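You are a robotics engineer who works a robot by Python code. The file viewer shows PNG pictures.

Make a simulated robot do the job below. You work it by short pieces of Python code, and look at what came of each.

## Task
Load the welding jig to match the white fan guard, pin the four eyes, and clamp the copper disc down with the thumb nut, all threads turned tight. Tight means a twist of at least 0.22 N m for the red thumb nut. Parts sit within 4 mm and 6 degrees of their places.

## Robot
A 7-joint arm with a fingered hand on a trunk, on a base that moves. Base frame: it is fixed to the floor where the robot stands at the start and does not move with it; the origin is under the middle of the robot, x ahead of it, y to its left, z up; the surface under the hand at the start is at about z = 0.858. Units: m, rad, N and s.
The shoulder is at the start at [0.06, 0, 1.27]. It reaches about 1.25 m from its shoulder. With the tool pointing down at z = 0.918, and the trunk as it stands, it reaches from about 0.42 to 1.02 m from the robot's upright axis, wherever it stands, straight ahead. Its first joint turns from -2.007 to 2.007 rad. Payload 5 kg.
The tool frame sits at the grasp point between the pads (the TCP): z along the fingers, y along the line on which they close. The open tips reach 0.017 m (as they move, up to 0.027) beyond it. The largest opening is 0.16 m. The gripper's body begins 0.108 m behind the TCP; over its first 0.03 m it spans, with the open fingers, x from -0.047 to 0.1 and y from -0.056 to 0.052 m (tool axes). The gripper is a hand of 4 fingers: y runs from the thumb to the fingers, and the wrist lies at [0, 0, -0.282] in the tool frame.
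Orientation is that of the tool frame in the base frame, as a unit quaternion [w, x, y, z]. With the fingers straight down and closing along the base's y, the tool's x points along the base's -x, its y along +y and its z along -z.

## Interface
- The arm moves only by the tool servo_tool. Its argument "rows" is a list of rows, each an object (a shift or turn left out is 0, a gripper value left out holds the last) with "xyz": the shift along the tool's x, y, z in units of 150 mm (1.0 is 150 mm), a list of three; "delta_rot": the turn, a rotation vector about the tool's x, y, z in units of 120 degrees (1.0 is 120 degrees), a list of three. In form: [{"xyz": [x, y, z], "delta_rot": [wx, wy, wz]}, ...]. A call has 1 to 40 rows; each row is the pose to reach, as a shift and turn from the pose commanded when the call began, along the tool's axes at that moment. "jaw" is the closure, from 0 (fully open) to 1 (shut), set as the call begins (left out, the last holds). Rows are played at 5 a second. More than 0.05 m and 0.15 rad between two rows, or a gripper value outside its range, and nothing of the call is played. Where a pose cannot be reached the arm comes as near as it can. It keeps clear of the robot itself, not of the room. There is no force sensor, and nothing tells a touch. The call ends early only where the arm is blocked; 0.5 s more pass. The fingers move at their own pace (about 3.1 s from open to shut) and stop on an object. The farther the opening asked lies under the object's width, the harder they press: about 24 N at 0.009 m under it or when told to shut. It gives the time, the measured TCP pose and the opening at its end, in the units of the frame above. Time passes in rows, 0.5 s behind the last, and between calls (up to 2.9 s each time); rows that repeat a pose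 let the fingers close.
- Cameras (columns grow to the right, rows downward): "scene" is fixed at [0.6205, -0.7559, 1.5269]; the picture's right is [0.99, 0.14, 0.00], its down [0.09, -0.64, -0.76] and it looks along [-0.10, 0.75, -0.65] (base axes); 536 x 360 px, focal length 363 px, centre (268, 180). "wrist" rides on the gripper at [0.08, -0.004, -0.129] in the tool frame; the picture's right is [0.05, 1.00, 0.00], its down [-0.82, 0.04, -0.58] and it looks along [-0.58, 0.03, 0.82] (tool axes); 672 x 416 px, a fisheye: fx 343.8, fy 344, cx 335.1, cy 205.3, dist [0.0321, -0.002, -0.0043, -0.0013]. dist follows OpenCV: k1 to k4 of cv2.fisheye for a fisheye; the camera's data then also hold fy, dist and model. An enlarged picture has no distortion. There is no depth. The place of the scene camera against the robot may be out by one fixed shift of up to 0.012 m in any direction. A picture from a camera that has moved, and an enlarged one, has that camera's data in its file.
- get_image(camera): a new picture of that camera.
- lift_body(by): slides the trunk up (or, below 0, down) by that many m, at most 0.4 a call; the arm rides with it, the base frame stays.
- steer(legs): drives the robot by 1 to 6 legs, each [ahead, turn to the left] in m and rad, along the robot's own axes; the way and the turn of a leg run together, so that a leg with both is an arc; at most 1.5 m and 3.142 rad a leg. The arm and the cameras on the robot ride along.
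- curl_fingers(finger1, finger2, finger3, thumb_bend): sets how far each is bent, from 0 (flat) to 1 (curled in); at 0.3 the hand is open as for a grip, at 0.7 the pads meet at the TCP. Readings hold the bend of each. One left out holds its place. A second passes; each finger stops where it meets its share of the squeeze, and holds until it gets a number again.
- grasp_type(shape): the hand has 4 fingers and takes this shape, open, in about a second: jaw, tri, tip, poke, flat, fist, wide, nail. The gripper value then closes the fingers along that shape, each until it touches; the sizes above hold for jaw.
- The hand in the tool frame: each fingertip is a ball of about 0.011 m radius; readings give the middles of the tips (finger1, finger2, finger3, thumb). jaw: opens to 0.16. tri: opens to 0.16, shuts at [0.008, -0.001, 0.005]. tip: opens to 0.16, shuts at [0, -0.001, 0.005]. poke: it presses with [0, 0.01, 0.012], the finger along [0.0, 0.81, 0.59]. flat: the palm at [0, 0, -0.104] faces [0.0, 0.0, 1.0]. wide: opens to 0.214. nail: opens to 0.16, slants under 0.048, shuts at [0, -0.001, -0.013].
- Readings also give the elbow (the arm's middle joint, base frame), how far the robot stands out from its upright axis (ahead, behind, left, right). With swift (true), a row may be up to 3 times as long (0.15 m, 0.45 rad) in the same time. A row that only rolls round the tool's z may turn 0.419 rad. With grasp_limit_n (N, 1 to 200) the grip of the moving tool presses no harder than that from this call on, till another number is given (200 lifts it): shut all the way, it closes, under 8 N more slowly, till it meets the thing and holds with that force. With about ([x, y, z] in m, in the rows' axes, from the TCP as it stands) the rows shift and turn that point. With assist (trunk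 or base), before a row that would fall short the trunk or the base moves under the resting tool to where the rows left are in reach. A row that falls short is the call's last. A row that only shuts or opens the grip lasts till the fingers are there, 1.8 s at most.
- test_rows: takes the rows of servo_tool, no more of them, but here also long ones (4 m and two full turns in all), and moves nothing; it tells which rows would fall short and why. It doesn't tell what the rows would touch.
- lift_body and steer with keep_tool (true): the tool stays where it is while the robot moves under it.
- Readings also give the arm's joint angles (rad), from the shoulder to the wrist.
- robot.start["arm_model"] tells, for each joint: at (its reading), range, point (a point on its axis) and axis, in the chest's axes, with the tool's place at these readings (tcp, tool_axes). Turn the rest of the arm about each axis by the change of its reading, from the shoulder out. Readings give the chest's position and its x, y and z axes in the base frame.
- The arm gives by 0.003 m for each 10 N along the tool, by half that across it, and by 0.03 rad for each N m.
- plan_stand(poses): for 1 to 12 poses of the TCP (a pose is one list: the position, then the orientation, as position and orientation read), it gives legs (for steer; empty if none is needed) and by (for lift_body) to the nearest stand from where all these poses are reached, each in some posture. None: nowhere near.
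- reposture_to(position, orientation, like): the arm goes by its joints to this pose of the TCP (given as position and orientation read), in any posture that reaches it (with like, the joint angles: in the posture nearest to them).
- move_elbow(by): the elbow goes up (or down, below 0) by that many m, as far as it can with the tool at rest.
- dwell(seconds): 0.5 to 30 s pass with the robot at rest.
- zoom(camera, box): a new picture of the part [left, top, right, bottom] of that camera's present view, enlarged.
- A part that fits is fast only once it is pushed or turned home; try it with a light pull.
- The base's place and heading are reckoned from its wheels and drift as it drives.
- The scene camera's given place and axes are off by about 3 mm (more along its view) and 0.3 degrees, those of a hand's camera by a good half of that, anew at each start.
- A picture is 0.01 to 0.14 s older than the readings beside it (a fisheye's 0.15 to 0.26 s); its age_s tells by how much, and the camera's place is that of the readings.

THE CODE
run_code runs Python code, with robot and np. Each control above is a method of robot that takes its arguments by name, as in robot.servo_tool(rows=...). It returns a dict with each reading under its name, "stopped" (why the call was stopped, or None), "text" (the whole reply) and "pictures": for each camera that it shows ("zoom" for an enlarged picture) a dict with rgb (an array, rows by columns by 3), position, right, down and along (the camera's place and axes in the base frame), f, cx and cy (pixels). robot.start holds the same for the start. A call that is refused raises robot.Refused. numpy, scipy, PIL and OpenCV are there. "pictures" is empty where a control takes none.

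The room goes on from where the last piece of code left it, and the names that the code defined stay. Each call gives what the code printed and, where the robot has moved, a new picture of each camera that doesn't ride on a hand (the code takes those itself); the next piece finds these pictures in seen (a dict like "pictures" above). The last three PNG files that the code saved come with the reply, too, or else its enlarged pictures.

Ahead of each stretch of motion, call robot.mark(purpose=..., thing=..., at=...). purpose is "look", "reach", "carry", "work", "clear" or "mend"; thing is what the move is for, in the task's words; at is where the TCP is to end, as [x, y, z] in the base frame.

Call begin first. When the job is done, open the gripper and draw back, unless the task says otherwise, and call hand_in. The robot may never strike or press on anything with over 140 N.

Request:
begin()

```text
The code runs in /workdir/runs/start0.
time_s: 0.0
position: [0.6381, -0.0039, 1.1562]
orientation: [0.001, 0.0, 1.0, 0.002]
finger_gap: 0.1598
shape: jaw
bend: [0.3, 0.3, 0.3, 0.3]
fingertips: [[0.0304, 0.0898, 0.0071], [0.0004, 0.0893, 0.0065], [-0.0299, 0.0911, 0.0067], [-0.0002, -0.0921, 0.0042]]
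joint angles: [0.353, 0.38, 0.415, 1.974, -0.204, 0.826, -1.396]
elbow: [0.2758, -0.0599, 1.7203]
trunk travel left (down, up): [-0.625, 0.365]
robot x, y, heading: [0.0015, 0.0032, -0.007]
stands out: [0.699, 0.31, 0.35, 0.35]
chest position: [0.0006, 0.0008, 1.2702]
chest axes: [[1.0, 0.0, -0.0001], [0.0, 1.0, 0.0], [0.0001, 0.0, 1.0]]
at 0 s; pictures: scene
```

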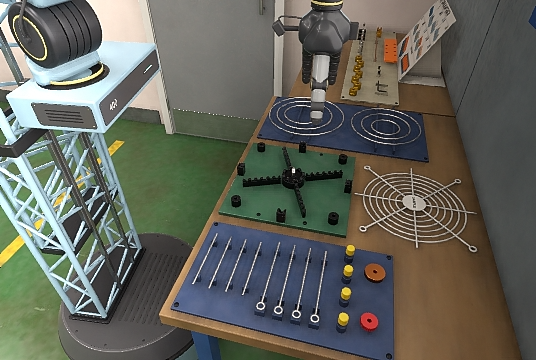

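```python
from PIL import Image
print(robot.start.keys())
print(robot.start['text'] if 'text' in robot.start else '')
print(robot.start['arm_model'])
p=robot.start['pictures']['scene']
print({k:v for k,v in p.items() if k!='rgb'})
def save(pic,name,scale=1):
    im=Image.fromarray(pic['rgb'])
    if scale!=1: im=im.resize((int(im.width*scale),int(im.height*scale)),Image.LANCZOS)
    im.save(name)
z1=robot.zoom(camera='scene',box=[210,130,370,240])['pictures']['zoom']
print({k:v for k,v in z1.items() if k!='rgb'}, z1['rgb'].shape)
save(z1,'z1.png')
z2=robot.zoom(camera='scene',box=[340,150,500,260])['pictures']['zoom'];save(z2,'z2.png')
z3=robot.zoom(camera='scene',box=[165,210,405,360])['pictures']['zoom'];save(z3,'z3.png')
```

```text
dict_keys(['stopped', 'text', 'time_s', 'position', 'orientation', 'finger_gap', 'shape', 'bend', 'fingertips', 'joint angles', 'elbow', 'trunk travel left (down, up)', 'robot x, y, heading', 'stands out', 'chest position', 'chest axes', 'pictures', 'arm_model'])
time_s: 0.0
position: [0.6381, -0.0039, 1.1562]
orientation: [0.001, 0.0, 1.0, 0.002]
finger_gap: 0.1598
shape: jaw
bend: [0.3, 0.3, 0.3, 0.3]
fingertips: [[0.0304, 0.0898, 0.0071], [0.0004, 0.0893, 0.0065], [-0.0299, 0.0911, 0.0067], [-0.0002, -0.0921, 0.0042]]
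joint angles: [0.353, 0.38, 0.415, 1.974, -0.204, 0.826, -1.396]
elbow: [0.2758, -0.0599, 1.7203]
trunk travel left (down, up): [-0.625, 0.365]
robot x, y, heading: [0.0015, 0.0032, -0.007]
stands out: [0.699, 0.31, 0.35, 0.35]
chest position: [0.0006, 0.0008, 1.2702]
chest axes: [[1.0, 0.0, -0.0001], [0.0, 1.0, 0.0], [0.0001, 0.0, 1.0]]
{'at': [0.35221, 0.38135, 0.41452, 1.97414, -0.20403, 0.82624, -1.39609], 'range': [[-1.95477, 1.95477], [-0.31416, 2.70526], [-2.56563, 2.56563], [0.03491, 2.56563], [-2.86234, 2.86234], [-2.00713, 2.00713], [-3.00197, 3.00197]], 'point': [[0.0599, -0.0001, -0.0999], [0.0599, -0.0001, 0.0001], [0.1122, -0.0193, 0.1391], [0.2747, -0.0605, 0.4487], [0.4112, -0.0452, 0.3799], [0.6381, -0.0049, 0.1676], [0.6381, -0.0048, 0.0976]], 'axis': [[0.0001, 0.0, -1.0], [0.345, 0.9386, 0.0001], [0.3492, -0.1284, 0.9282], [-0.0352, 0.9881, 0.1499], [0.7242, 0.1286, -0.6775], [-0.174, 0.9848, 0.001], [0.0, 0.001, -1.0]], 'slides': [False, False, False, False, False, False, False], 'tcp': [0.6381, -0.0046, -0.1141], 'tool_axes': [[-1.0, -0.0001, 0.0], [-0.0001, 1.0, 0.001], [0.0, 0.001, -1.0]]}
{'position': array([ 0.6205, -0.7559,  1.5269]), 'right': array([0.9907, 0.136 , 0.    ]), 'down': array([ 0.0882, -0.6421, -0.7616]), 'along': array([-0.1036,  0.7545, -0.6481]), 'f': 363.3, 'cx': 268.0, 'cy': 180.0, 'age_s': 0.065}
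{'position': array([ 0.6205, -0.7559,  1.5269]), 'right': array([0.9907, 0.136 , 0.    ]), 'down': array([ 0.0882, -0.6421, -0.7616]), 'along': array([-0.1036,  0.7545, -0.6481]), 'f': 1188.8, 'cx': 196.0, 'cy': 163.6, 'age_s': 0.065} (360, 536, 3)
at 0 s; pictures: z1.png, z2.png, z3.png
```

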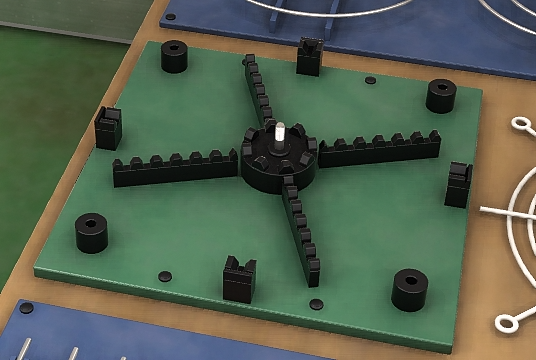

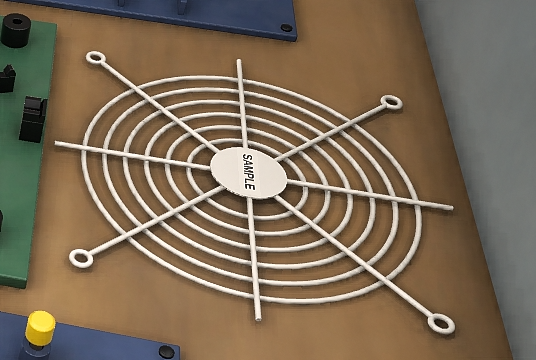

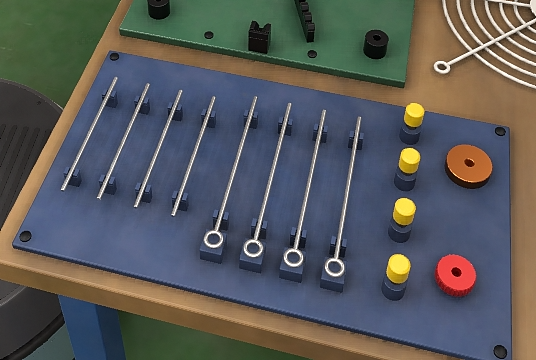

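```python
z1=robot.zoom(camera='scene',box=[250,80,440,170])['pictures']['zoom'];save(z1,'z1.png',2)
z2=robot.zoom(camera='scene',box=[330,0,480,110])['pictures']['zoom'];save(z2,'z2.png',2)
w=robot.get_image(camera='wrist')['pictures']['wrist'];save(w,'w.png',2)
print({k:v for k,v in w.items() if k!='rgb'})
```

```text
{'position': array([ 0.5567, -0.0091,  1.2841]), 'right': array([-5.130e-02,  9.987e-01,  4.000e-04]), 'down': array([0.8149, 0.0416, 0.5781]), 'along': array([ 0.5773,  0.03  , -0.8159]), 'f': 343.8, 'cx': 335.1, 'cy': 205.3, 'fy': 344.0, 'dist': array([ 0.0321, -0.002 , -0.0043, -0.0013]), 'model': 'fisheye', 'age_s': 0.233}
at 0 s; pictures: z1.png, z2.png, w.png
```

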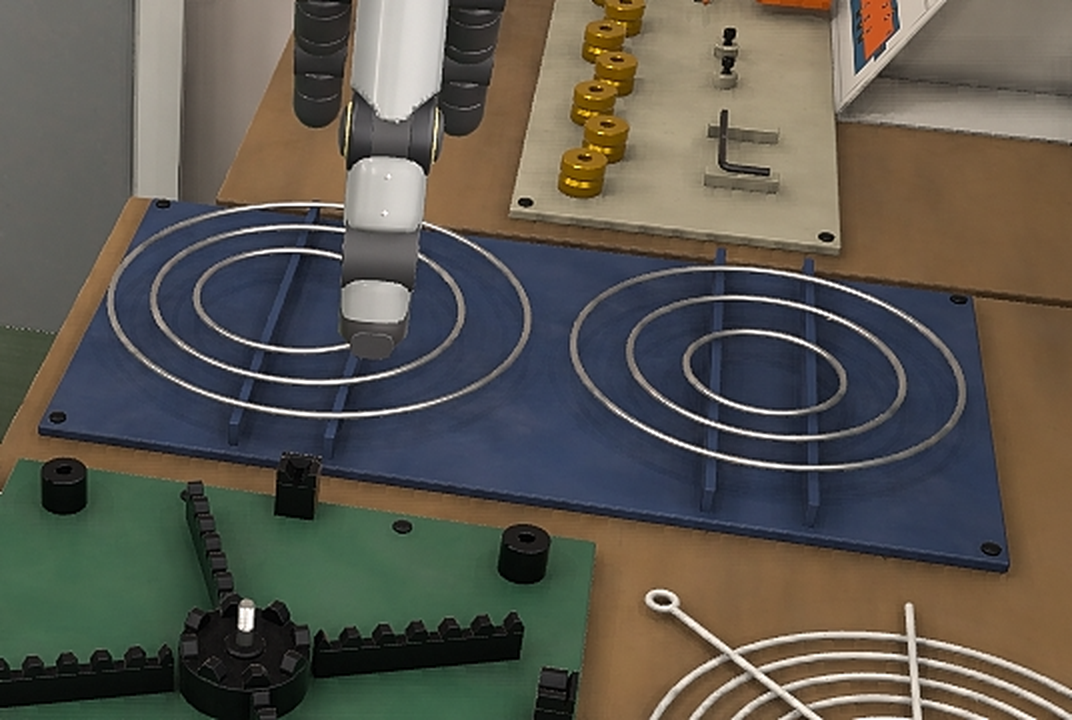

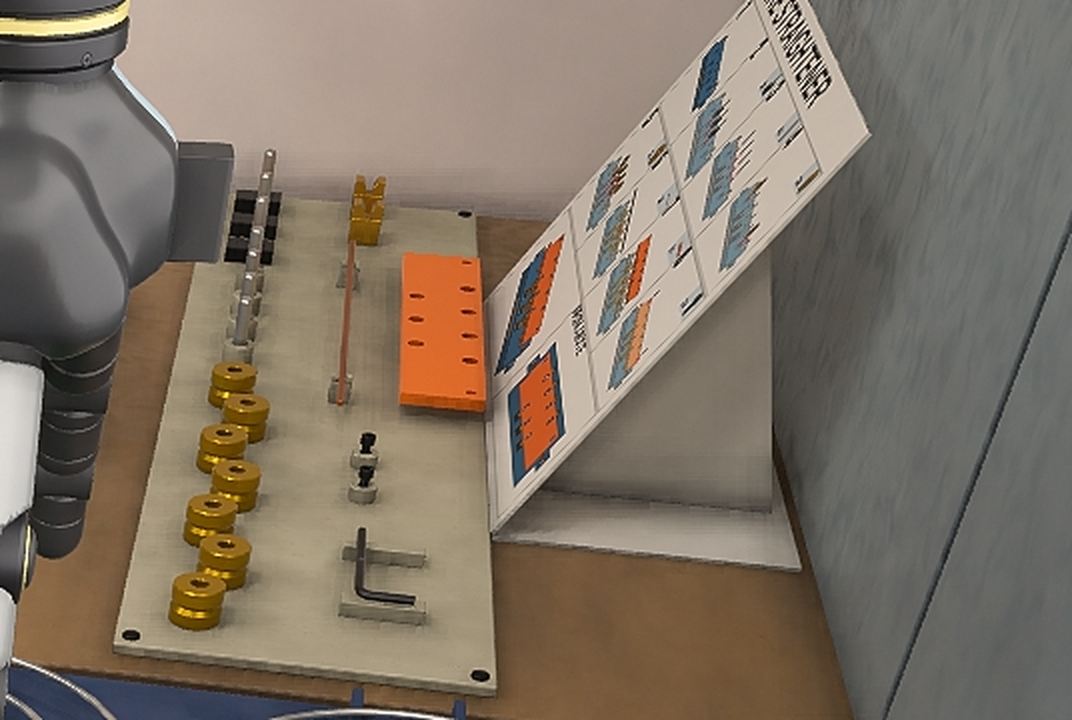

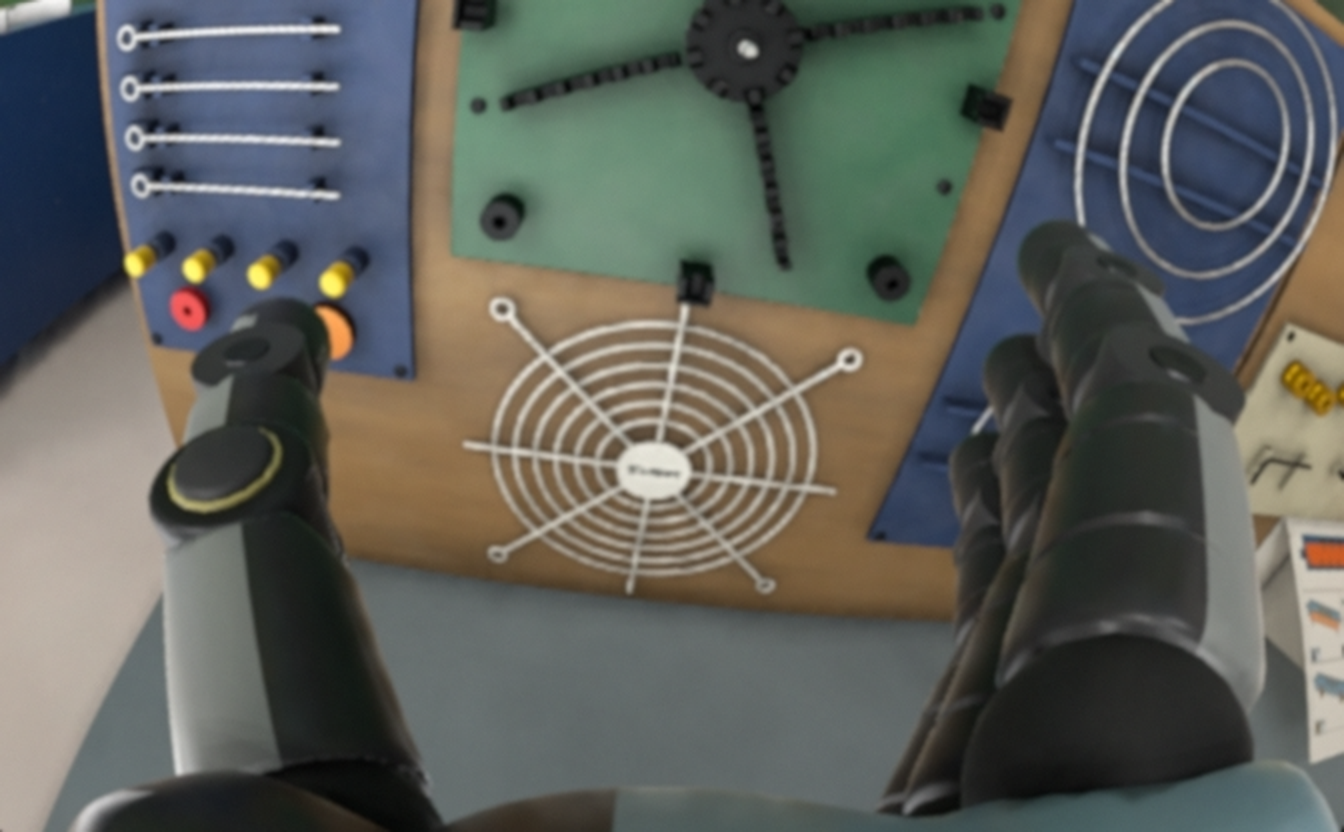

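```python
def Z(cam,box,name=None,scale=2):
    z=robot.zoom(camera=cam,box=box)['pictures']['zoom']
    if name: save(z,name,scale)
    return z
a=Z('scene',[250,150,339,210],'z1.png')
b=Z('scene',[370,172,459,232],'z2.png')
c=Z('wrist',[300,0,450,100],'z3.png')
print({k:v for k,v in c.items() if k!='rgb'},c['rgb'].shape)
```

```text
{'position': array([ 0.5567, -0.0091,  1.2841]), 'right': array([-5.130e-02,  9.987e-01,  4.000e-04]), 'down': array([0.8149, 0.0416, 0.5781]), 'along': array([ 0.5773,  0.03  , -0.8159]), 'f': 1327.5, 'cx': 152.9, 'cy': 1008.8, 'age_s': 0.233} (672, 672, 3)
at 0 s; pictures: z1.png, z2.png, z3.png
```

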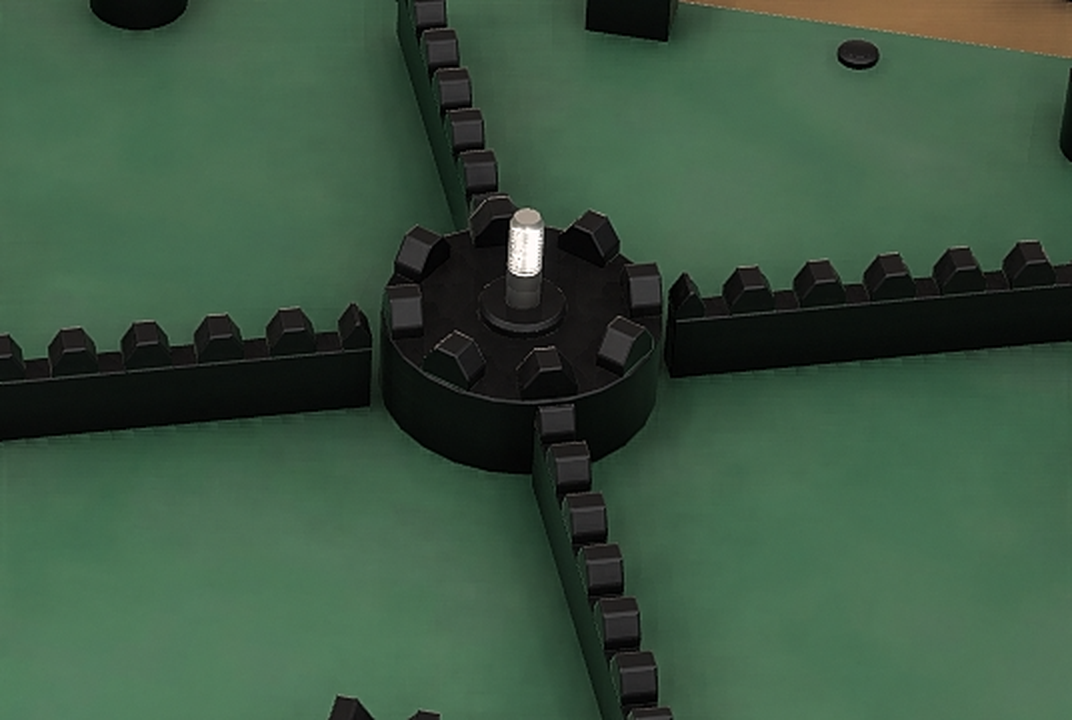

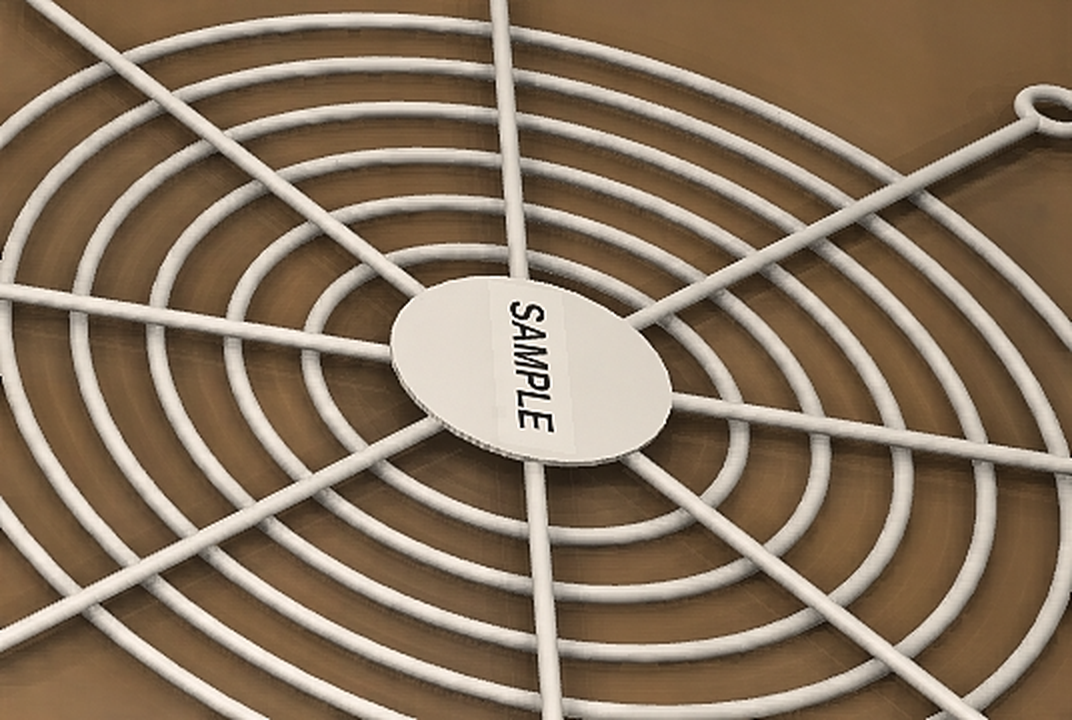

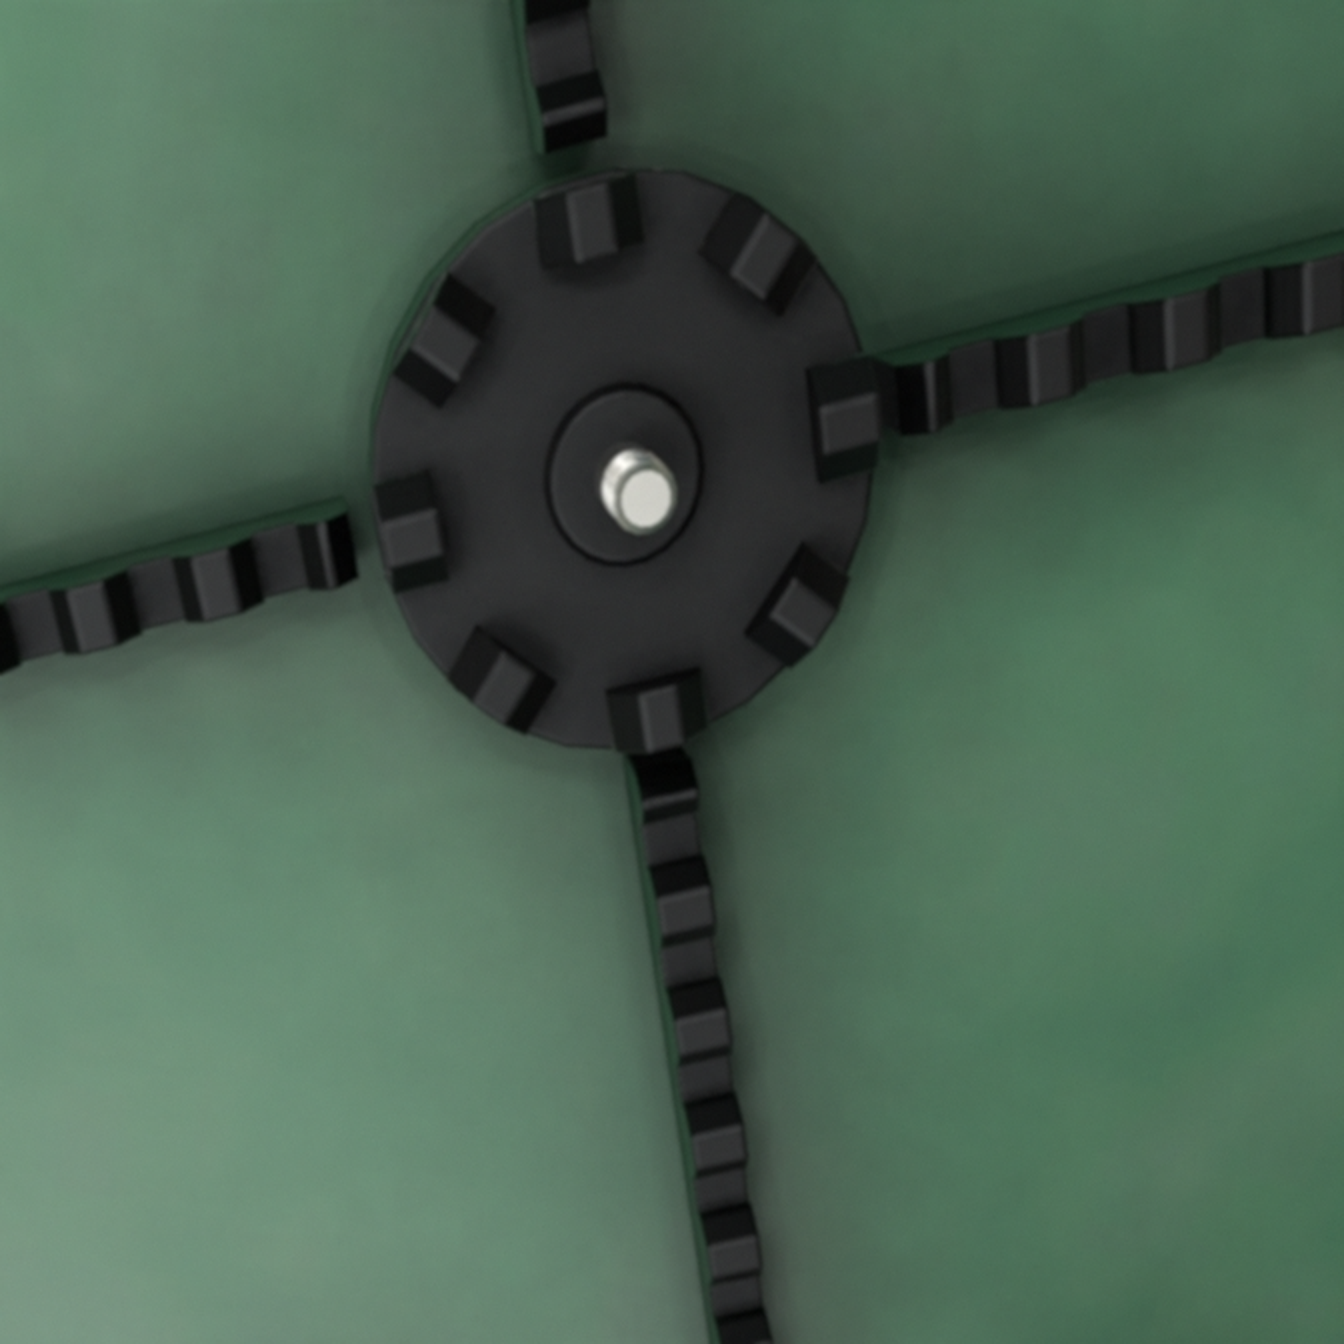

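```python
import cv2, pickle
from scipy.spatial.transform import Rotation as Rot
from scipy.optimize import least_squares
def proj(pic,P):
    P=np.asarray(P,float)
    d=P-pic['position']
    x=d@pic['right'];y=d@pic['down'];z=d@pic['along']
    if pic.get('model')=='fisheye':
        r=np.hypot(x,y);th=np.arctan2(r,z);k=pic['dist']
        thd=th*(1+k[0]*th**2+k[1]*th**4+k[2]*th**6+k[3]*th**8)
        s=thd/np.maximum(r,1e-9)
        return np.stack([pic['f']*x*s+pic['cx'],pic['fy']*y*s+pic['cy']],-1)
    z=np.where(z>1e-4,z,1e-4)
    return np.stack([pic['f']*x/z+pic['cx'],pic['f']*y/z+pic['cy']],-1)
def ray(pic,uv):
    uv=np.asarray(uv,float)
    if pic.get('model')=='fisheye':
        a=(uv[...,0]-pic['cx'])/pic['f'];b=(uv[...,1]-pic['cy'])/pic['fy']
        thd=np.hypot(a,b);th=thd.copy();k=pic['dist']
        for _ in range(20): th=thd/(1+k[0]*th**2+k[1]*th**4+k[2]*th**6+k[3]*th**8)
        s=np.sin(th)/np.maximum(thd,1e-9)
        v=np.stack([a*s,b*s,np.cos(th)],-1)
    else:
        v=np.stack([(uv[...,0]-pic['cx'])/pic['f'],(uv[...,1]-pic['cy'])/pic['f'],np.ones(uv.shape[:-1])],-1)
    d=v@np.stack([pic['right'],pic['down'],pic['along']])
    return d/np.linalg.norm(d,axis=-1,keepdims=True)
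def onz(pic,uv,z):
    d=ray(pic,uv);t=(z-pic['position'][2])/d[...,2]
    return pic['position']+d*t[...,None]
def tri(obs):
    A=np.zeros((3,3));b=np.zeros(3)
    for pic,uv in obs:
        d=ray(pic,uv);M=np.eye(3)-np.outer(d,d);A+=M;b+=M@pic['position']
    P=np.linalg.solve(A,b)
    res=[np.linalg.norm(np.cross(P-pic['position'],ray(pic,uv))) for pic,uv in obs]
    return P,np.array(res)
def ortho(pics,x0,x1,y0,y1,z,res=0.00025):
    # picture: right = +x, up = +y
    xs=np.arange(x0,x1,res);ys=np.arange(y1,y0,-res)
    X,Y=np.meshgrid(xs,ys);P=np.stack([X,Y,np.full_like(X,z)],-1)
    out=np.zeros(X.shape+(3,),np.uint8);best=np.zeros(X.shape)
    for pic in pics:
        uv=proj(pic,P);h,w=pic['rgb'].shape[:2]
        m=np.minimum(np.minimum(uv[...,0],w-1-uv[...,0]),np.minimum(uv[...,1],h-1-uv[...,1]))
        ok=m>best
        if not ok.any(): continue
        im=cv2.remap(pic['rgb'],uv[...,0].astype(np.float32),uv[...,1].astype(np.float32),cv2.INTER_CUBIC)
        out[ok]=im[ok];best[ok]=m[ok]
    return out
def grid(im,x0,y1,res,step=0.02,gamma=1.0):
    im=(255*(im/255.)**gamma).astype(np.uint8).copy()
    h,w=im.shape[:2]
    for x in np.arange(np.ceil(x0/step)*step,x0+w*res,step):
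        u=int(round((x-x0)/res));cv2.line(im,(u,0),(u,10),(255,255,0),1);cv2.putText(im,'%.2f'%x,(u-15,22),0,0.4,(255,255,0),1)
    for y in np.arange(np.floor(y1/step)*step,y1-h*res,-step):
        v=int(round((y1-y)/res));cv2.line(im,(0,v),(10,v),(255,255,0),1);cv2.putText(im,'%.2f'%y,(12,v+4),0,0.4,(255,255,0),1)
    return im
def tiles(cam,x0,y0,x1,y1,w,h):
    out=[]
    nx=int(np.ceil((x1-x0-w)/(w*0.9)))+1;ny=int(np.ceil((y1-y0-h)/(h*0.9)))+1
    for x in np.linspace(x0,x1-w,nx):
        for y in np.linspace(y0,y1-h,ny):
            out.append(Z(cam,[int(x),int(y),int(x)+w,int(y)+h]))
    return out
S0=tiles('scene',160,85,490,360,90,60)
print(len(S0))
W0=tiles('wrist',40,0,672,310,110,110)
print(len(W0),[round(t['f']) for t in W0])
im=ortho(S0,0.40,1.05,-0.5,0.45,0.87,0.0007);Image.fromarray(grid(im,0.40,0.45,0.0007,0.05)).save('o1.png')
im=ortho(W0,0.40,1.05,-0.5,0.45,0.87,0.0007);Image.fromarray(grid(im,0.40,0.45,0.0007,0.05)).save('o2.png')
```

```text
20
28 [920, 1092, 1221, 1166, 1386, 1556, 1679, 1628, 1610, 1873, 1982, 1948, 1688, 1933, 2049, 2014, 1515, 1755, 1862, 1817, 1168, 1343, 1473, 1418, 690, 851, 974, 921]
at 0 s; pictures: o1.png, o2.png
```

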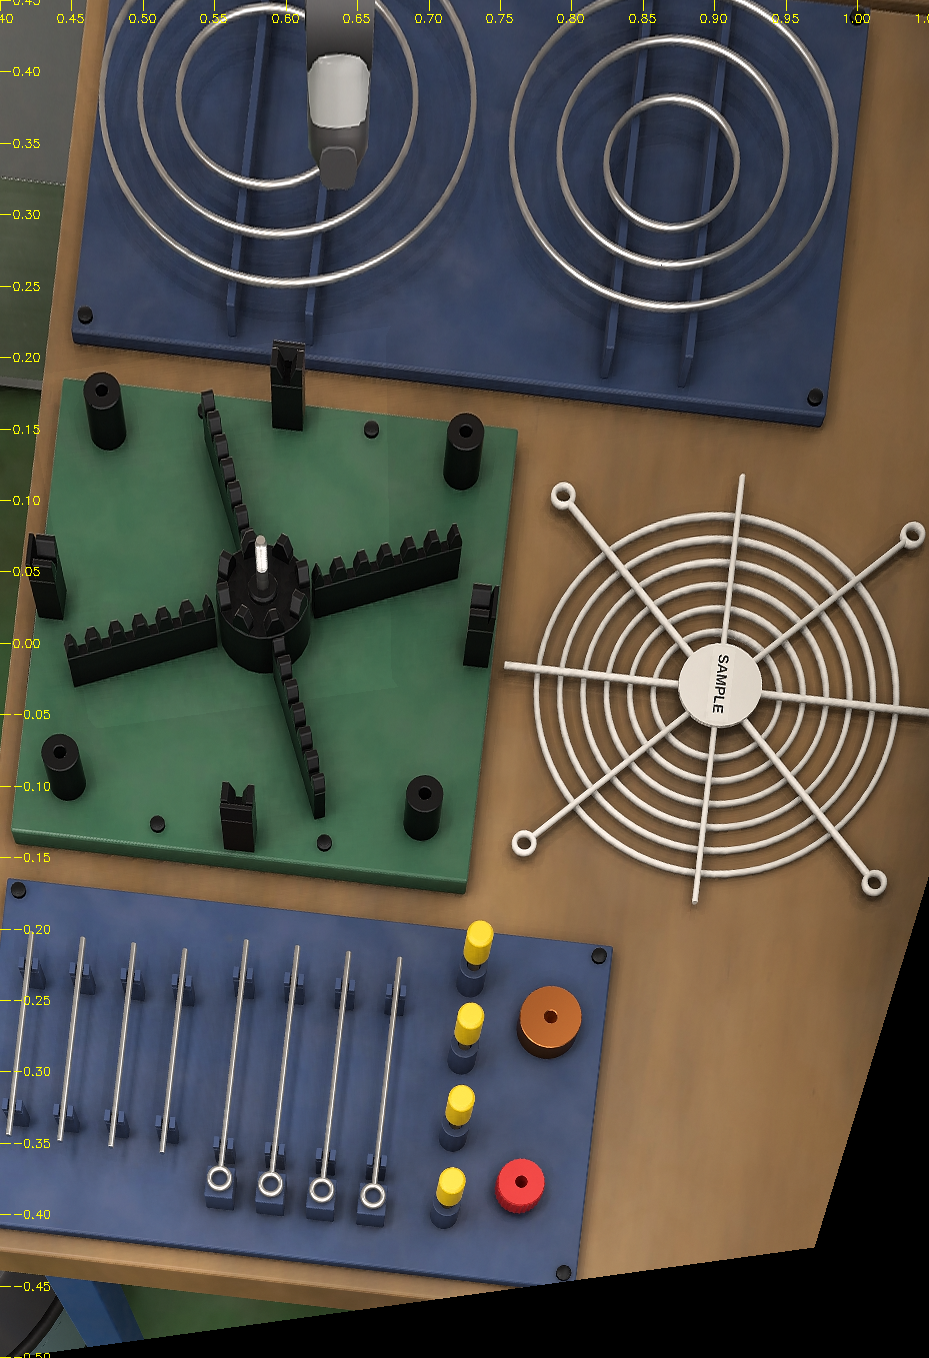

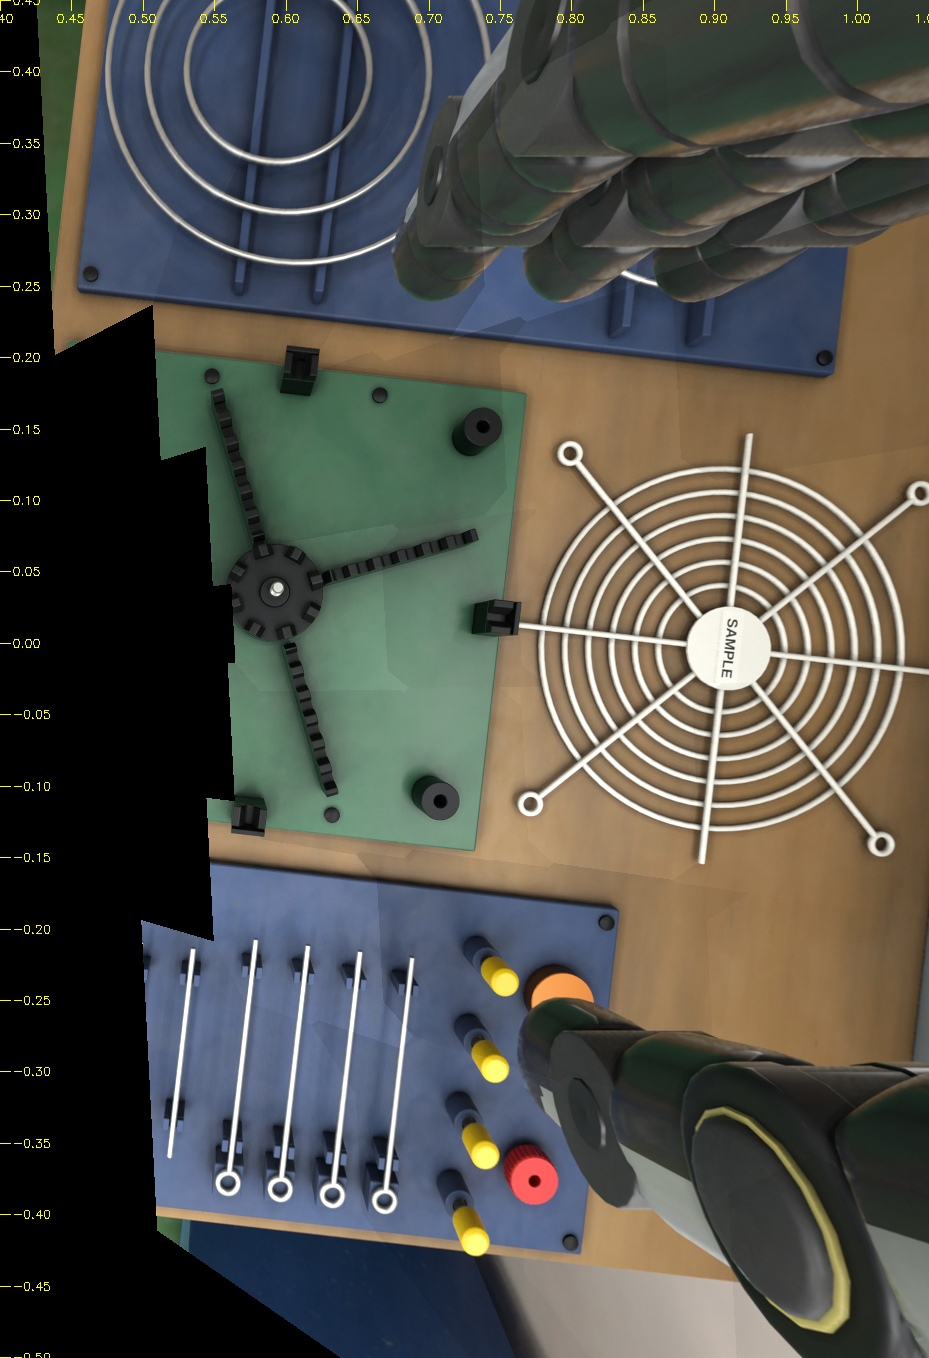

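```python
a=Z('wrist',[60,120,260,320],'z1.png',1)
b=Z('wrist',[460,90,660,290],'z2.png',1)
ims=[Z('scene',bx)['rgb'] for bx in ([315,235,405,295],[315,285,405,345],[245,280,335,340],[215,185,305,245])]
Image.fromarray(np.vstack([np.hstack(ims[:2]),np.hstack(ims[2:])])).resize((1608,1080),Image.LANCZOS).save('z3.png')
```

```text
at 0 s; pictures: z1.png, z2.png, z3.png
```

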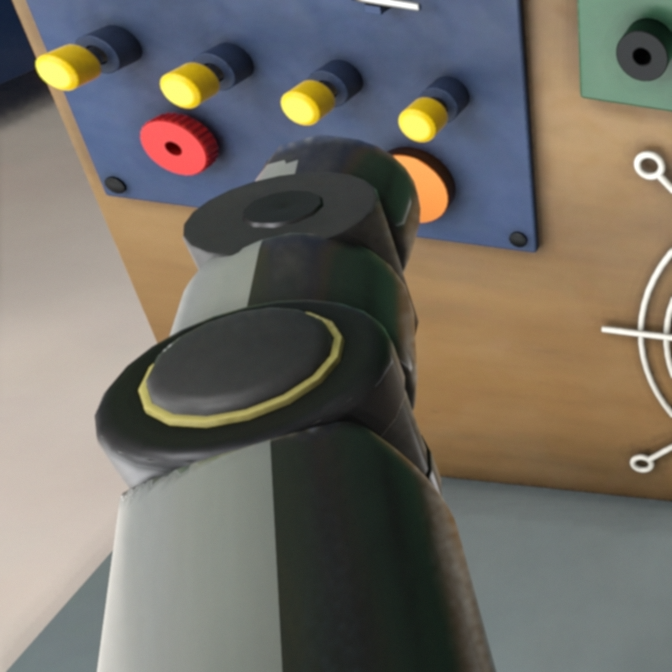

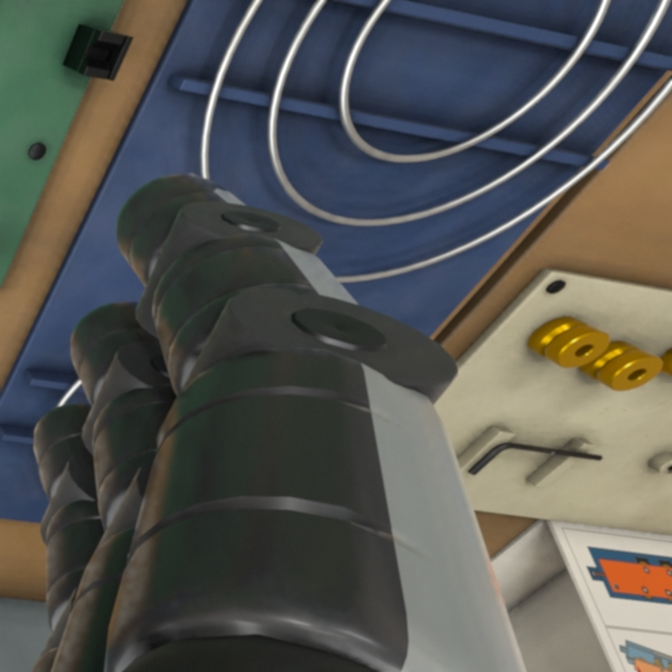

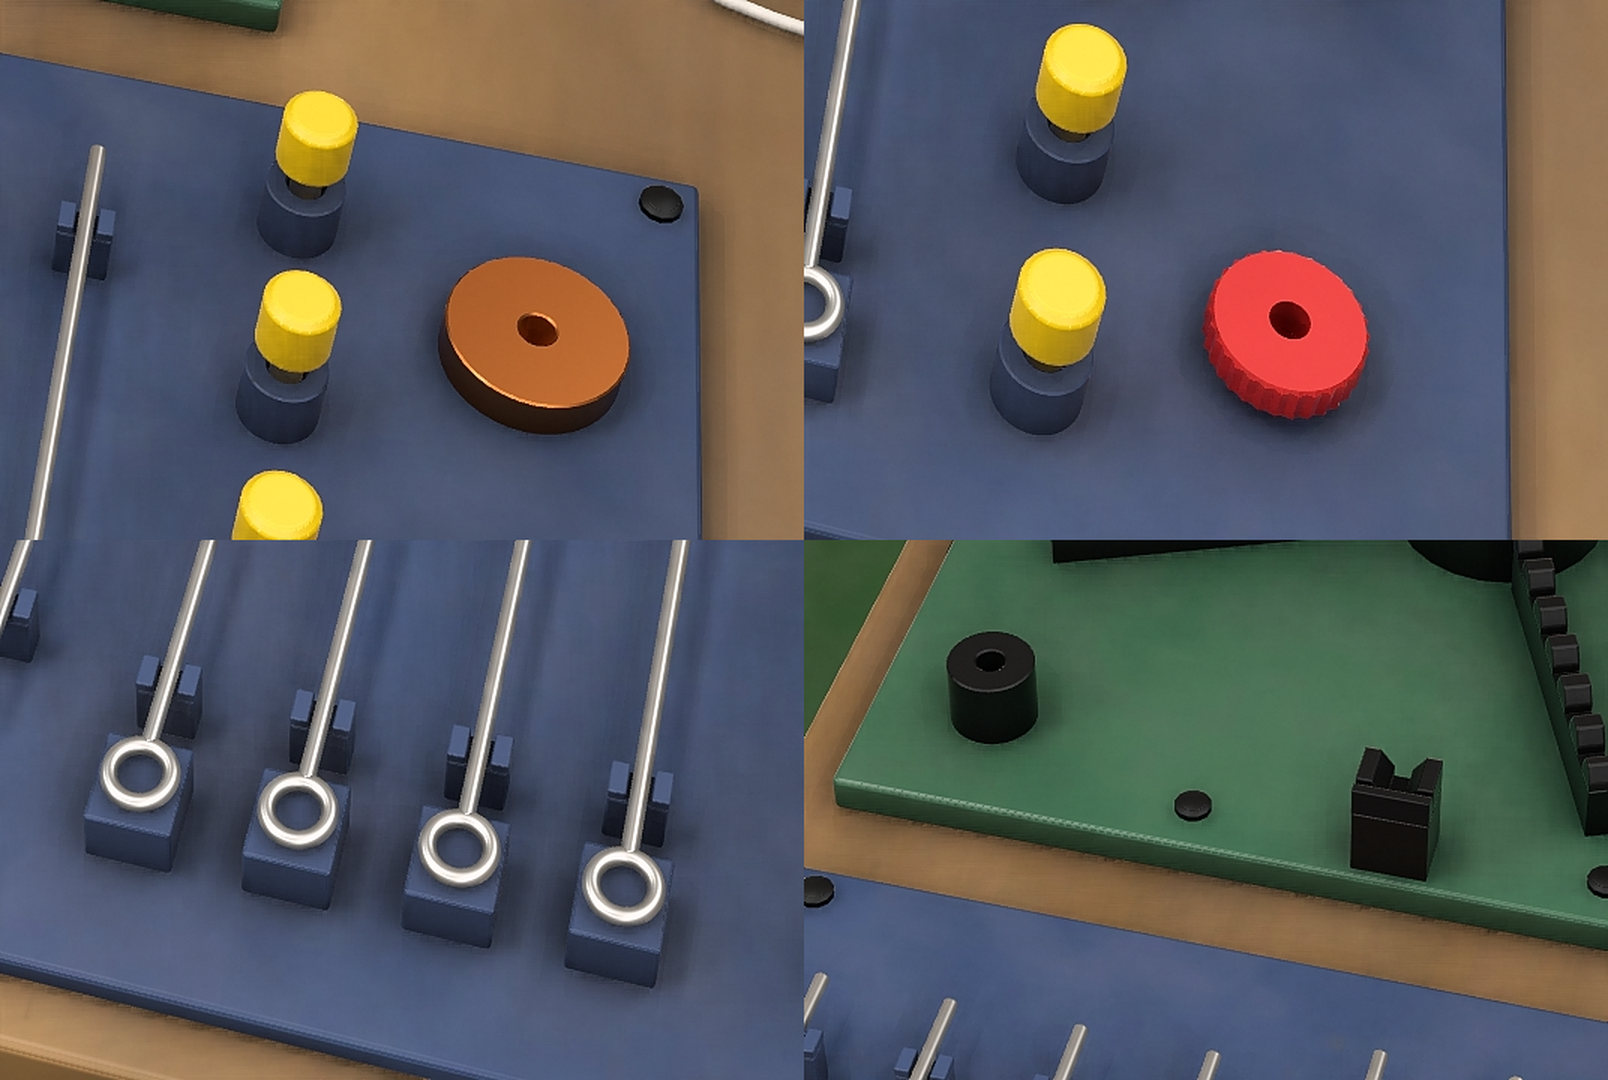

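```python
from scipy.ndimage import gaussian_filter1d, map_coordinates
def sample(pics,P):
    sh=P.shape[:-1];Pf=P.reshape(-1,3)
    out=np.full((len(Pf),3),np.nan);best=np.zeros(len(Pf))
    for pic in pics:
        uv=proj(pic,Pf);h,w=pic['rgb'].shape[:2]
        m=np.minimum(np.minimum(uv[:,0],w-1-uv[:,0]),np.minimum(uv[:,1],h-1-uv[:,1]))
        ok=m>best
        if not ok.any(): continue
        for c in range(3): out[ok,c]=map_coordinates(pic['rgb'][...,c].astype(np.float32),[uv[ok,1],uv[ok,0]],order=1)
        best[ok]=m[ok]
    return out.reshape(sh+(3,))
def circfit(xy,c,r,fs=0.0002):
    f=lambda p:np.hypot(xy[:,0]-p[0],xy[:,1]-p[1])-p[2]
    s=least_squares(f,[c[0],c[1],r],loss='cauchy',f_scale=fs,x_scale=0.001)
    e=f(s.x);return s.x,np.median(abs(e)),np.mean(abs(e)<2*fs)
def fit_circle(pics,c,z,r,dr,mode='up',chan=(1/3,1/3,1/3),ang=(0,360),it=3,n=90):
    c=np.array(c[:2],float)
    for k in range(it):
        a=np.radians(np.linspace(ang[0],ang[1],n,endpoint=False));rs=np.arange(max(r-dr,0.0003),r+dr,0.0001)
        P=np.stack([c[0]+np.cos(a)[:,None]*rs,c[1]+np.sin(a)[:,None]*rs,np.full((n,len(rs)),z)],-1)
        I=sample(pics,P)@np.array(chan);ok=~np.isnan(I).any(1)
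        if ok.sum()<8: return None
        I=I[ok];a=a[ok]
        g=gaussian_filter1d(I,2,axis=1,order=1,mode='nearest')
        if mode=='up': rr=rs[g.argmax(1)]
        elif mode=='down': rr=rs[g.argmin(1)]
        elif mode=='abs': rr=rs[abs(g).argmax(1)]
        xy=np.stack([c[0]+np.cos(a)*rr,c[1]+np.sin(a)*rr],-1)
        p,e,fr=circfit(xy,c,r);c=p[:2];r=p[2];dr=max(dr*0.6,0.001)
    return np.array([c[0],c[1],z]),r,e,fr
def px(u,v): return (0.40+u*0.0007,0.45-v*0.0007)
feat={ # scene px, wrist px, radius, mode
'sA':((371,429),(380,395),0.0055,'up'),'sB':((324,842),(332,815),0.0055,'up'),
'sC':((85,315),(90,274),0.0055,'up'),'sD':((815,397),(824,358),0.0055,'up'),
'sE':((599,955),(606,923),0.0055,'up'),'sF':((563,1272),(570,1242),0.0055,'up'),
'e1':((563,494),(570,453),0.009,'down'),'e2':((524,842),(530,803),0.009,'down'),'e3':((874,882),(881,844),0.009,'down'),'e4':((912,534),(920,493),0.009,'down'),
'nut':((521,1181),(534,1181),0.0045,'up'),
'E1':((219,1178),(228,1183),0.009,'down'),'E2':((270,1184),(280,1189),0.009,'down'),'E3':((321,1190),(332,1195),0.009,'down'),'E4':((372,1195),(384,1201),0.009,'down'),
'pNE':((465,431),(483,427),0.0045,'up'),'pSE':((425,794),(440,801),0.0045,'up'),
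}
OBS=[]
for k,(s,w,r,m) in feat.items():
    a=fit_circle(S0,px(*s),0.87,r,0.002,m);b=fit_circle(W0,px(*w),0.87,r,0.002,m)
    P,res=tri([(S0[0],proj(S0[0],a[0])),(W0[0],proj(W0[0],b[0]))])
    print(k,np.round(a[0],4),round(a[1],4),round(a[3],2),np.round(b[0],4),round(b[1],4),round(b[3],2),np.round(P,4),np.round(res,4))
    OBS+= [(k,'S',a[0]),(k,'W0',b[0])]
```

```text
sA [0.6597 0.1495 0.87  ] 0.0059 0.77 [0.6656 0.1736 0.87  ] 0.0055 1.0 [0.6657 0.1808 0.8498] [0.0051 0.0051]
sB [ 0.6267 -0.1398  0.87  ] 0.0057 0.83 [ 0.6321 -0.1203  0.87  ] 0.0055 1.0 [ 0.6307 -0.1247  0.8551] [0.004 0.004]
sC [0.4593 0.2296 0.87  ] 0.0059 0.68 [0.4632 0.2585 0.87  ] 0.0055 1.0 [0.453  0.2813 0.8351] [0.0022 0.0022]
sD [0.9703 0.1719 0.87  ] 0.0059 0.49 [0.977  0.1997 0.87  ] 0.0057 0.88 [0.9852 0.2037 0.8536] [0.0063 0.0063]
sE [ 0.8191 -0.2188  0.87  ] 0.0057 0.87 [ 0.8242 -0.1957  0.87  ] 0.0056 1.0 [ 0.8288 -0.203   0.8542] [0.005 0.005]
sF [ 0.7942 -0.4408  0.87  ] 0.0055 1.0 [ 0.799  -0.4195  0.87  ] 0.0058 0.86 [ 0.8022 -0.4326  0.8562] [0.0043 0.0043]
e1 [0.7941 0.1032 0.87  ] 0.0091 0.58 [0.7987 0.1329 0.87  ] 0.0088 0.94 [0.8053 0.1379 0.8478] [0.0058 0.0058]
e2 [ 0.7665 -0.14    0.87  ] 0.0089 0.89 [ 0.771  -0.1124  0.87  ] 0.0088 0.93 [ 0.7759 -0.1181  0.8498] [0.0051 0.0051]
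e3 [ 1.0116 -0.1677  0.87  ] 0.0092 0.81 [ 1.0164 -0.1406  0.87  ] 0.0092 0.72 [ 1.0282 -0.1467  0.8521] [0.0056 0.0056]
e4 [1.0389 0.0764 0.87  ] 0.0086 0.78 [1.0441 0.105  0.87  ] 0.0092 0.69 [1.0567 0.1069 0.8519] [0.006 0.006]
nut [ 0.7646 -0.3768  0.87  ] 0.0043 1.0 [ 0.774  -0.3765  0.87  ] 0.0042 1.0 [ 0.7688 -0.3756  0.8707] [0.0044 0.0044]
E1 [ 0.5532 -0.3746  0.87  ] 0.008 0.82 [ 0.5593 -0.3781  0.87  ] 0.0086 0.98 [ 0.5564 -0.3761  0.8727] [0.0029 0.0029]
E2 [ 0.589  -0.3787  0.87  ] 0.0079 0.83 [ 0.5959 -0.3823  0.87  ] 0.0086 0.93 [ 0.5924 -0.38    0.8729] [0.0032 0.0032]
E3 [ 0.6248 -0.3827  0.87  ] 0.0079 0.83 [ 0.6324 -0.3866  0.87  ] 0.0086 0.94 [ 0.6283 -0.384   0.8731] [0.0035 0.0035]
E4 [ 0.6607 -0.3868  0.87  ] 0.0079 0.82 [ 0.6689 -0.3909  0.87  ] 0.0085 0.91 [ 0.6642 -0.3879  0.8734] [0.0038 0.0038]
pNE [0.7257 0.1482 0.87  ] 0.0043 0.94 [0.7377 0.1516 0.87  ] 0.0045 0.96 [0.7302 0.1479 0.8738] [0.0056 0.0056]
pSE [ 0.6971 -0.1052  0.87  ] 0.0043 0.96 [ 0.708  -0.1106  0.87  ] 0.0049 0.86 [ 0.7008 -0.1096  0.8766] [0.0046 0.0046]
at 0 s; pictures: none, as the robot has not moved
```

```python
def Rpsi(psi):
    c,s=np.cos(np.radians(psi)),np.sin(np.radians(psi))
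    return np.array([[-c,-s,0],[-s,c,0],[0,0,-1.]]).T
def q2R(q): return Rot.from_quat([q[1],q[2],q[3],q[0]]).as_matrix()
ST={'last':robot.start,'p':np.array(robot.start['position']),'R':Rpsi(0),'psi':0.0,'tilt':np.zeros(2)}
LOG=[]
def Rfull(psi,tilt): return Rpsi(psi)@Rot.from_rotvec(np.radians([tilt[0],tilt[1],0])).as_matrix()
def show(r):
    R=q2R(r['orientation']);e=Rot.from_matrix(ST['R'].T@R).as_rotvec()
    print('t',r['time_s'],'pos',r['position'],'dpos mm',np.round((np.array(r['position'])-ST['p'])*1e3,1),'drot deg',np.round(np.degrees(e),2),'gap',r['finger_gap'],'stopped',r['stopped'])
    print('  tips',r['fingertips'],'bend',r['bend'],'\n  q',r['joint angles'],'chest z',r['chest position'][2])
def plan(wps,v=0.045,w=0.135,blend=0.03,acc=0.4,vend=None):
    # wps: list of (x,y,z,psi[,tx,ty]); corners rounded; eased speed profile
    W=[np.r_[ST['p'],ST['psi'],ST['tilt']]]+[np.r_[a,np.zeros(6-len(a))].astype(float) for a in wps]
    def eff(d): return np.maximum(np.linalg.norm(d[...,:3],axis=-1)/v,np.radians(np.linalg.norm(d[...,3:],axis=-1))/w)
    pts=[W[0]]
    for i in range(1,len(W)-1):
        a,b,c=W[i-1],W[i],W[i+1]
        fa=min(0.5,blend/max(np.linalg.norm((b-a)[:3]),1e-6));fc=min(0.5,blend/max(np.linalg.norm((c-b)[:3]),1e-6))
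        p0=b+(a-b)*fa;p2=b+(c-b)*fc
        pts+=list(np.linspace(pts[-1],p0,40)[1:])
        for t in np.linspace(0,1,30)[1:]: pts.append((1-t)**2*p0+2*t*(1-t)*b+t*t*p2)
    pts+=list(np.linspace(pts[-1],W[-1],40)[1:]);pts=np.array(pts)
    s=np.r_[0,np.cumsum(eff(np.diff(pts,axis=0)))];L=s[-1]
    if L<1e-6: return np.array([W[-1]])
    ae=acc if vend is None else vend
    for n in range(1,200):
        k=np.arange(1,n+1);sp=np.minimum(1,np.minimum(k*acc,(n+1-k)*ae))
        if sp.sum()>=L: break
    ss=np.cumsum(sp)*L/sp.sum()
    return np.stack([np.interp(ss,s,pts[:,j]) for j in range(6)],-1)
def torows(path):
    rows=[]
    for a in path:
        d=ST['R'].T@(a[:3]-ST['p']);rv=Rot.from_matrix(ST['R'].T@Rfull(a[3],a[4:6])).as_rotvec()
        rows.append({'xyz':[float(x) for x in d/0.15],'delta_rot':[float(x) for x in rv/np.radians(120)]})
    return rows
def play(path,hold=0,**kw):
    path=np.vstack([path]+[path[-1:]]*hold)
    r=robot.servo_tool(rows=torows(path),**kw)
    a=path[-1];ST.update(p=a[:3].copy(),psi=a[3],tilt=a[4:6].copy(),R=Rfull(a[3],a[4:6]),last=r)
    LOG.append((path,kw,r['text']))
    print(len(path),'rows',end=' ');show(r)
    if r['stopped']: print(r['text']);raise RuntimeError('stopped')
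    return r
def go(wps,hold=0,v=0.045,w=0.135,blend=0.03,acc=0.4,vend=None,**kw): return play(plan(wps,v,w,blend,acc,vend),hold,**kw)
def grip(jaw,n=1,**kw): return play(np.array([np.r_[ST['p'],ST['psi'],ST['tilt']]]*n),jaw=jaw,**kw)
def test(wps,**kw): print(robot.test_rows(rows=torows(plan(wps,**kw)))['text'])
def fit_ring(pics,c,z,r,dr=0.006,ang=(0,360),n=180):
    c=np.array(c[:2],float)
    for k in range(3):
        a=np.radians(np.linspace(ang[0],ang[1],n,endpoint=False));rs=np.arange(r-dr,r+dr,0.0001)
        P=np.stack([c[0]+np.cos(a)[:,None]*rs,c[1]+np.sin(a)[:,None]*rs,np.full((n,len(rs)),z)],-1)
        C=sample(pics,P);ok=~np.isnan(C).any((1,2));C=C[ok];a=a[ok]
        if ok.sum()<10: return None
        m=(C[...,0]+5)/(C.max(-1)+5)   # grey wire against blue or green
        m=np.clip((m-0.72)/0.15,0,1)*(C[...,0]>45)
        wd=m.sum(1)*0.0001;good=(wd>0.0025)&(wd<0.0062)
        if good.sum()<8: return None
        rr=(m*rs).sum(1)[good]/m.sum(1)[good];a=a[good]
        xy=np.stack([c[0]+np.cos(a)*rr,c[1]+np.sin(a)*rr],-1)
        p,e,fr=circfit(xy,c,r,0.0003);c=p[:2];r=p[2];dr=0.004
    return np.array([c[0],c[1],z]),r,e,good.sum(),np.median(wd[good]),xy
RG={1:(px(671.5,162),0.046),3:(px(673,151.5),0.0795),5:(px(673.5,147),0.113),2:(px(269,96),0.063),4:(px(277,97),0.0965),6:(px(287.5,96),0.13)}
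for k,(c,r) in RG.items():
    a=fit_ring(S0,c,0.87,r);print(k,np.round(a[0],4),np.round(a[1:5],4))
test([(0.875,0.355,0.89,-96.5)])
```

```text
1 [0.8698 0.3356 0.87  ] [4.57e-02 1.00e-04 7.60e+01 5.20e-03]
3 [0.8707 0.3436 0.87  ] [7.94e-02 1.00e-04 7.00e+01 5.20e-03]
5 [0.8711 0.3475 0.87  ] [1.132e-01 1.000e-04 7.200e+01 5.300e-03]
2 [0.5863 0.3825 0.87  ] [6.16e-02 0.00e+00 3.90e+01 5.40e-03]
4 [0.5941 0.3818 0.87  ] [9.63e-02 1.00e-04 6.70e+01 5.30e-03]
6 [0.601  0.3813 0.87  ] [1.3e-01 1.0e-04 5.7e+01 5.3e-03]
every row is in reach
fingertips at the last pose, as now bent (base frame): [[0.968, 0.374, 0.883], [0.964, 0.344, 0.883], [0.961, 0.315, 0.883], [0.784, 0.365, 0.886]]
at 0 s; pictures: scene
```

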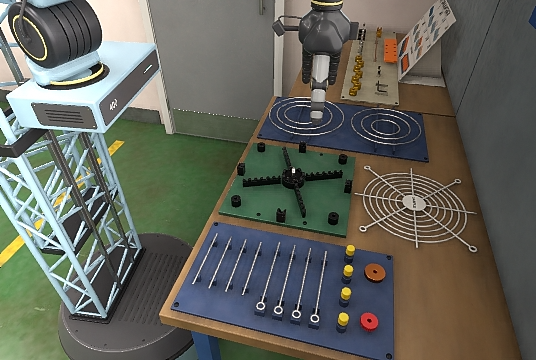

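```python
VW={'S':S0,'W0':W0};RD={'W0':robot.start}
def wview(name,box=(0,0,672,416),w=170):
    T=tiles('wrist',*box,w,w);VW[name]=T;RD[name]=ST['last']
    f=robot.get_image(camera='wrist')['pictures']['wrist'];VW[name+'f']=[f]
    r=ST['last'];R=q2R(r['orientation'])
    print(name,len(T),'mount',np.round(R.T@(f['position']-np.array(r['position'])),4))
    return f
robot.mark(purpose='reach',thing='smallest ring',at=[0.877,0.35,0.89])
r=robot.grasp_type(shape='tip');ST['last']=r;show(r)
go([(0.73,0.17,1.09,-50)],jaw=0.33)
f=wview('W1',w=130);save(f,'w.png',1.5)
im=ortho(VW['W1'],0.40,1.05,-0.3,0.55,0.87,0.0007);Image.fromarray(grid(im,0.40,0.55,0.0007,0.05)).save('o2.png')
```

```text
t 0.9 pos [0.6381, -0.0039, 1.1561] dpos mm [ 0.   0.  -0.1] drot deg [-0.23 -0.11  0.  ] gap 0.1598 stopped None
  tips [[0.0303, 0.1243, -0.0131], [0.0004, 0.0893, 0.0065], [-0.0305, 0.1239, -0.0144], [0.0008, -0.0933, 0.0037]] bend [0.02, 0.3, 0.02, 0.25] 
  q [0.353, 0.38, 0.415, 1.974, -0.204, 0.826, -1.396] chest z 1.2702
9 rows t 3.3 pos [0.7289, 0.1707, 1.0886] dpos mm [-1.1  0.7 -1.4] drot deg [0.1  0.21 0.05] gap 0.1072 stopped None
  tips [[0.0304, 0.1207, -0.0116], [-0.0004, 0.0632, 0.0058], [-0.0302, 0.1217, -0.0127], [0.0003, -0.0672, 0.0053]] bend [0.03, 0.44, 0.03, 0.43] 
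  q [-0.105, 0.625, 0.195, 1.7, -0.148, 0.834, -0.333] chest z 1.2702
W1 24 mount [ 0.0807 -0.0053 -0.1311]
at 3 s; pictures: scene, w.png, o2.png
```

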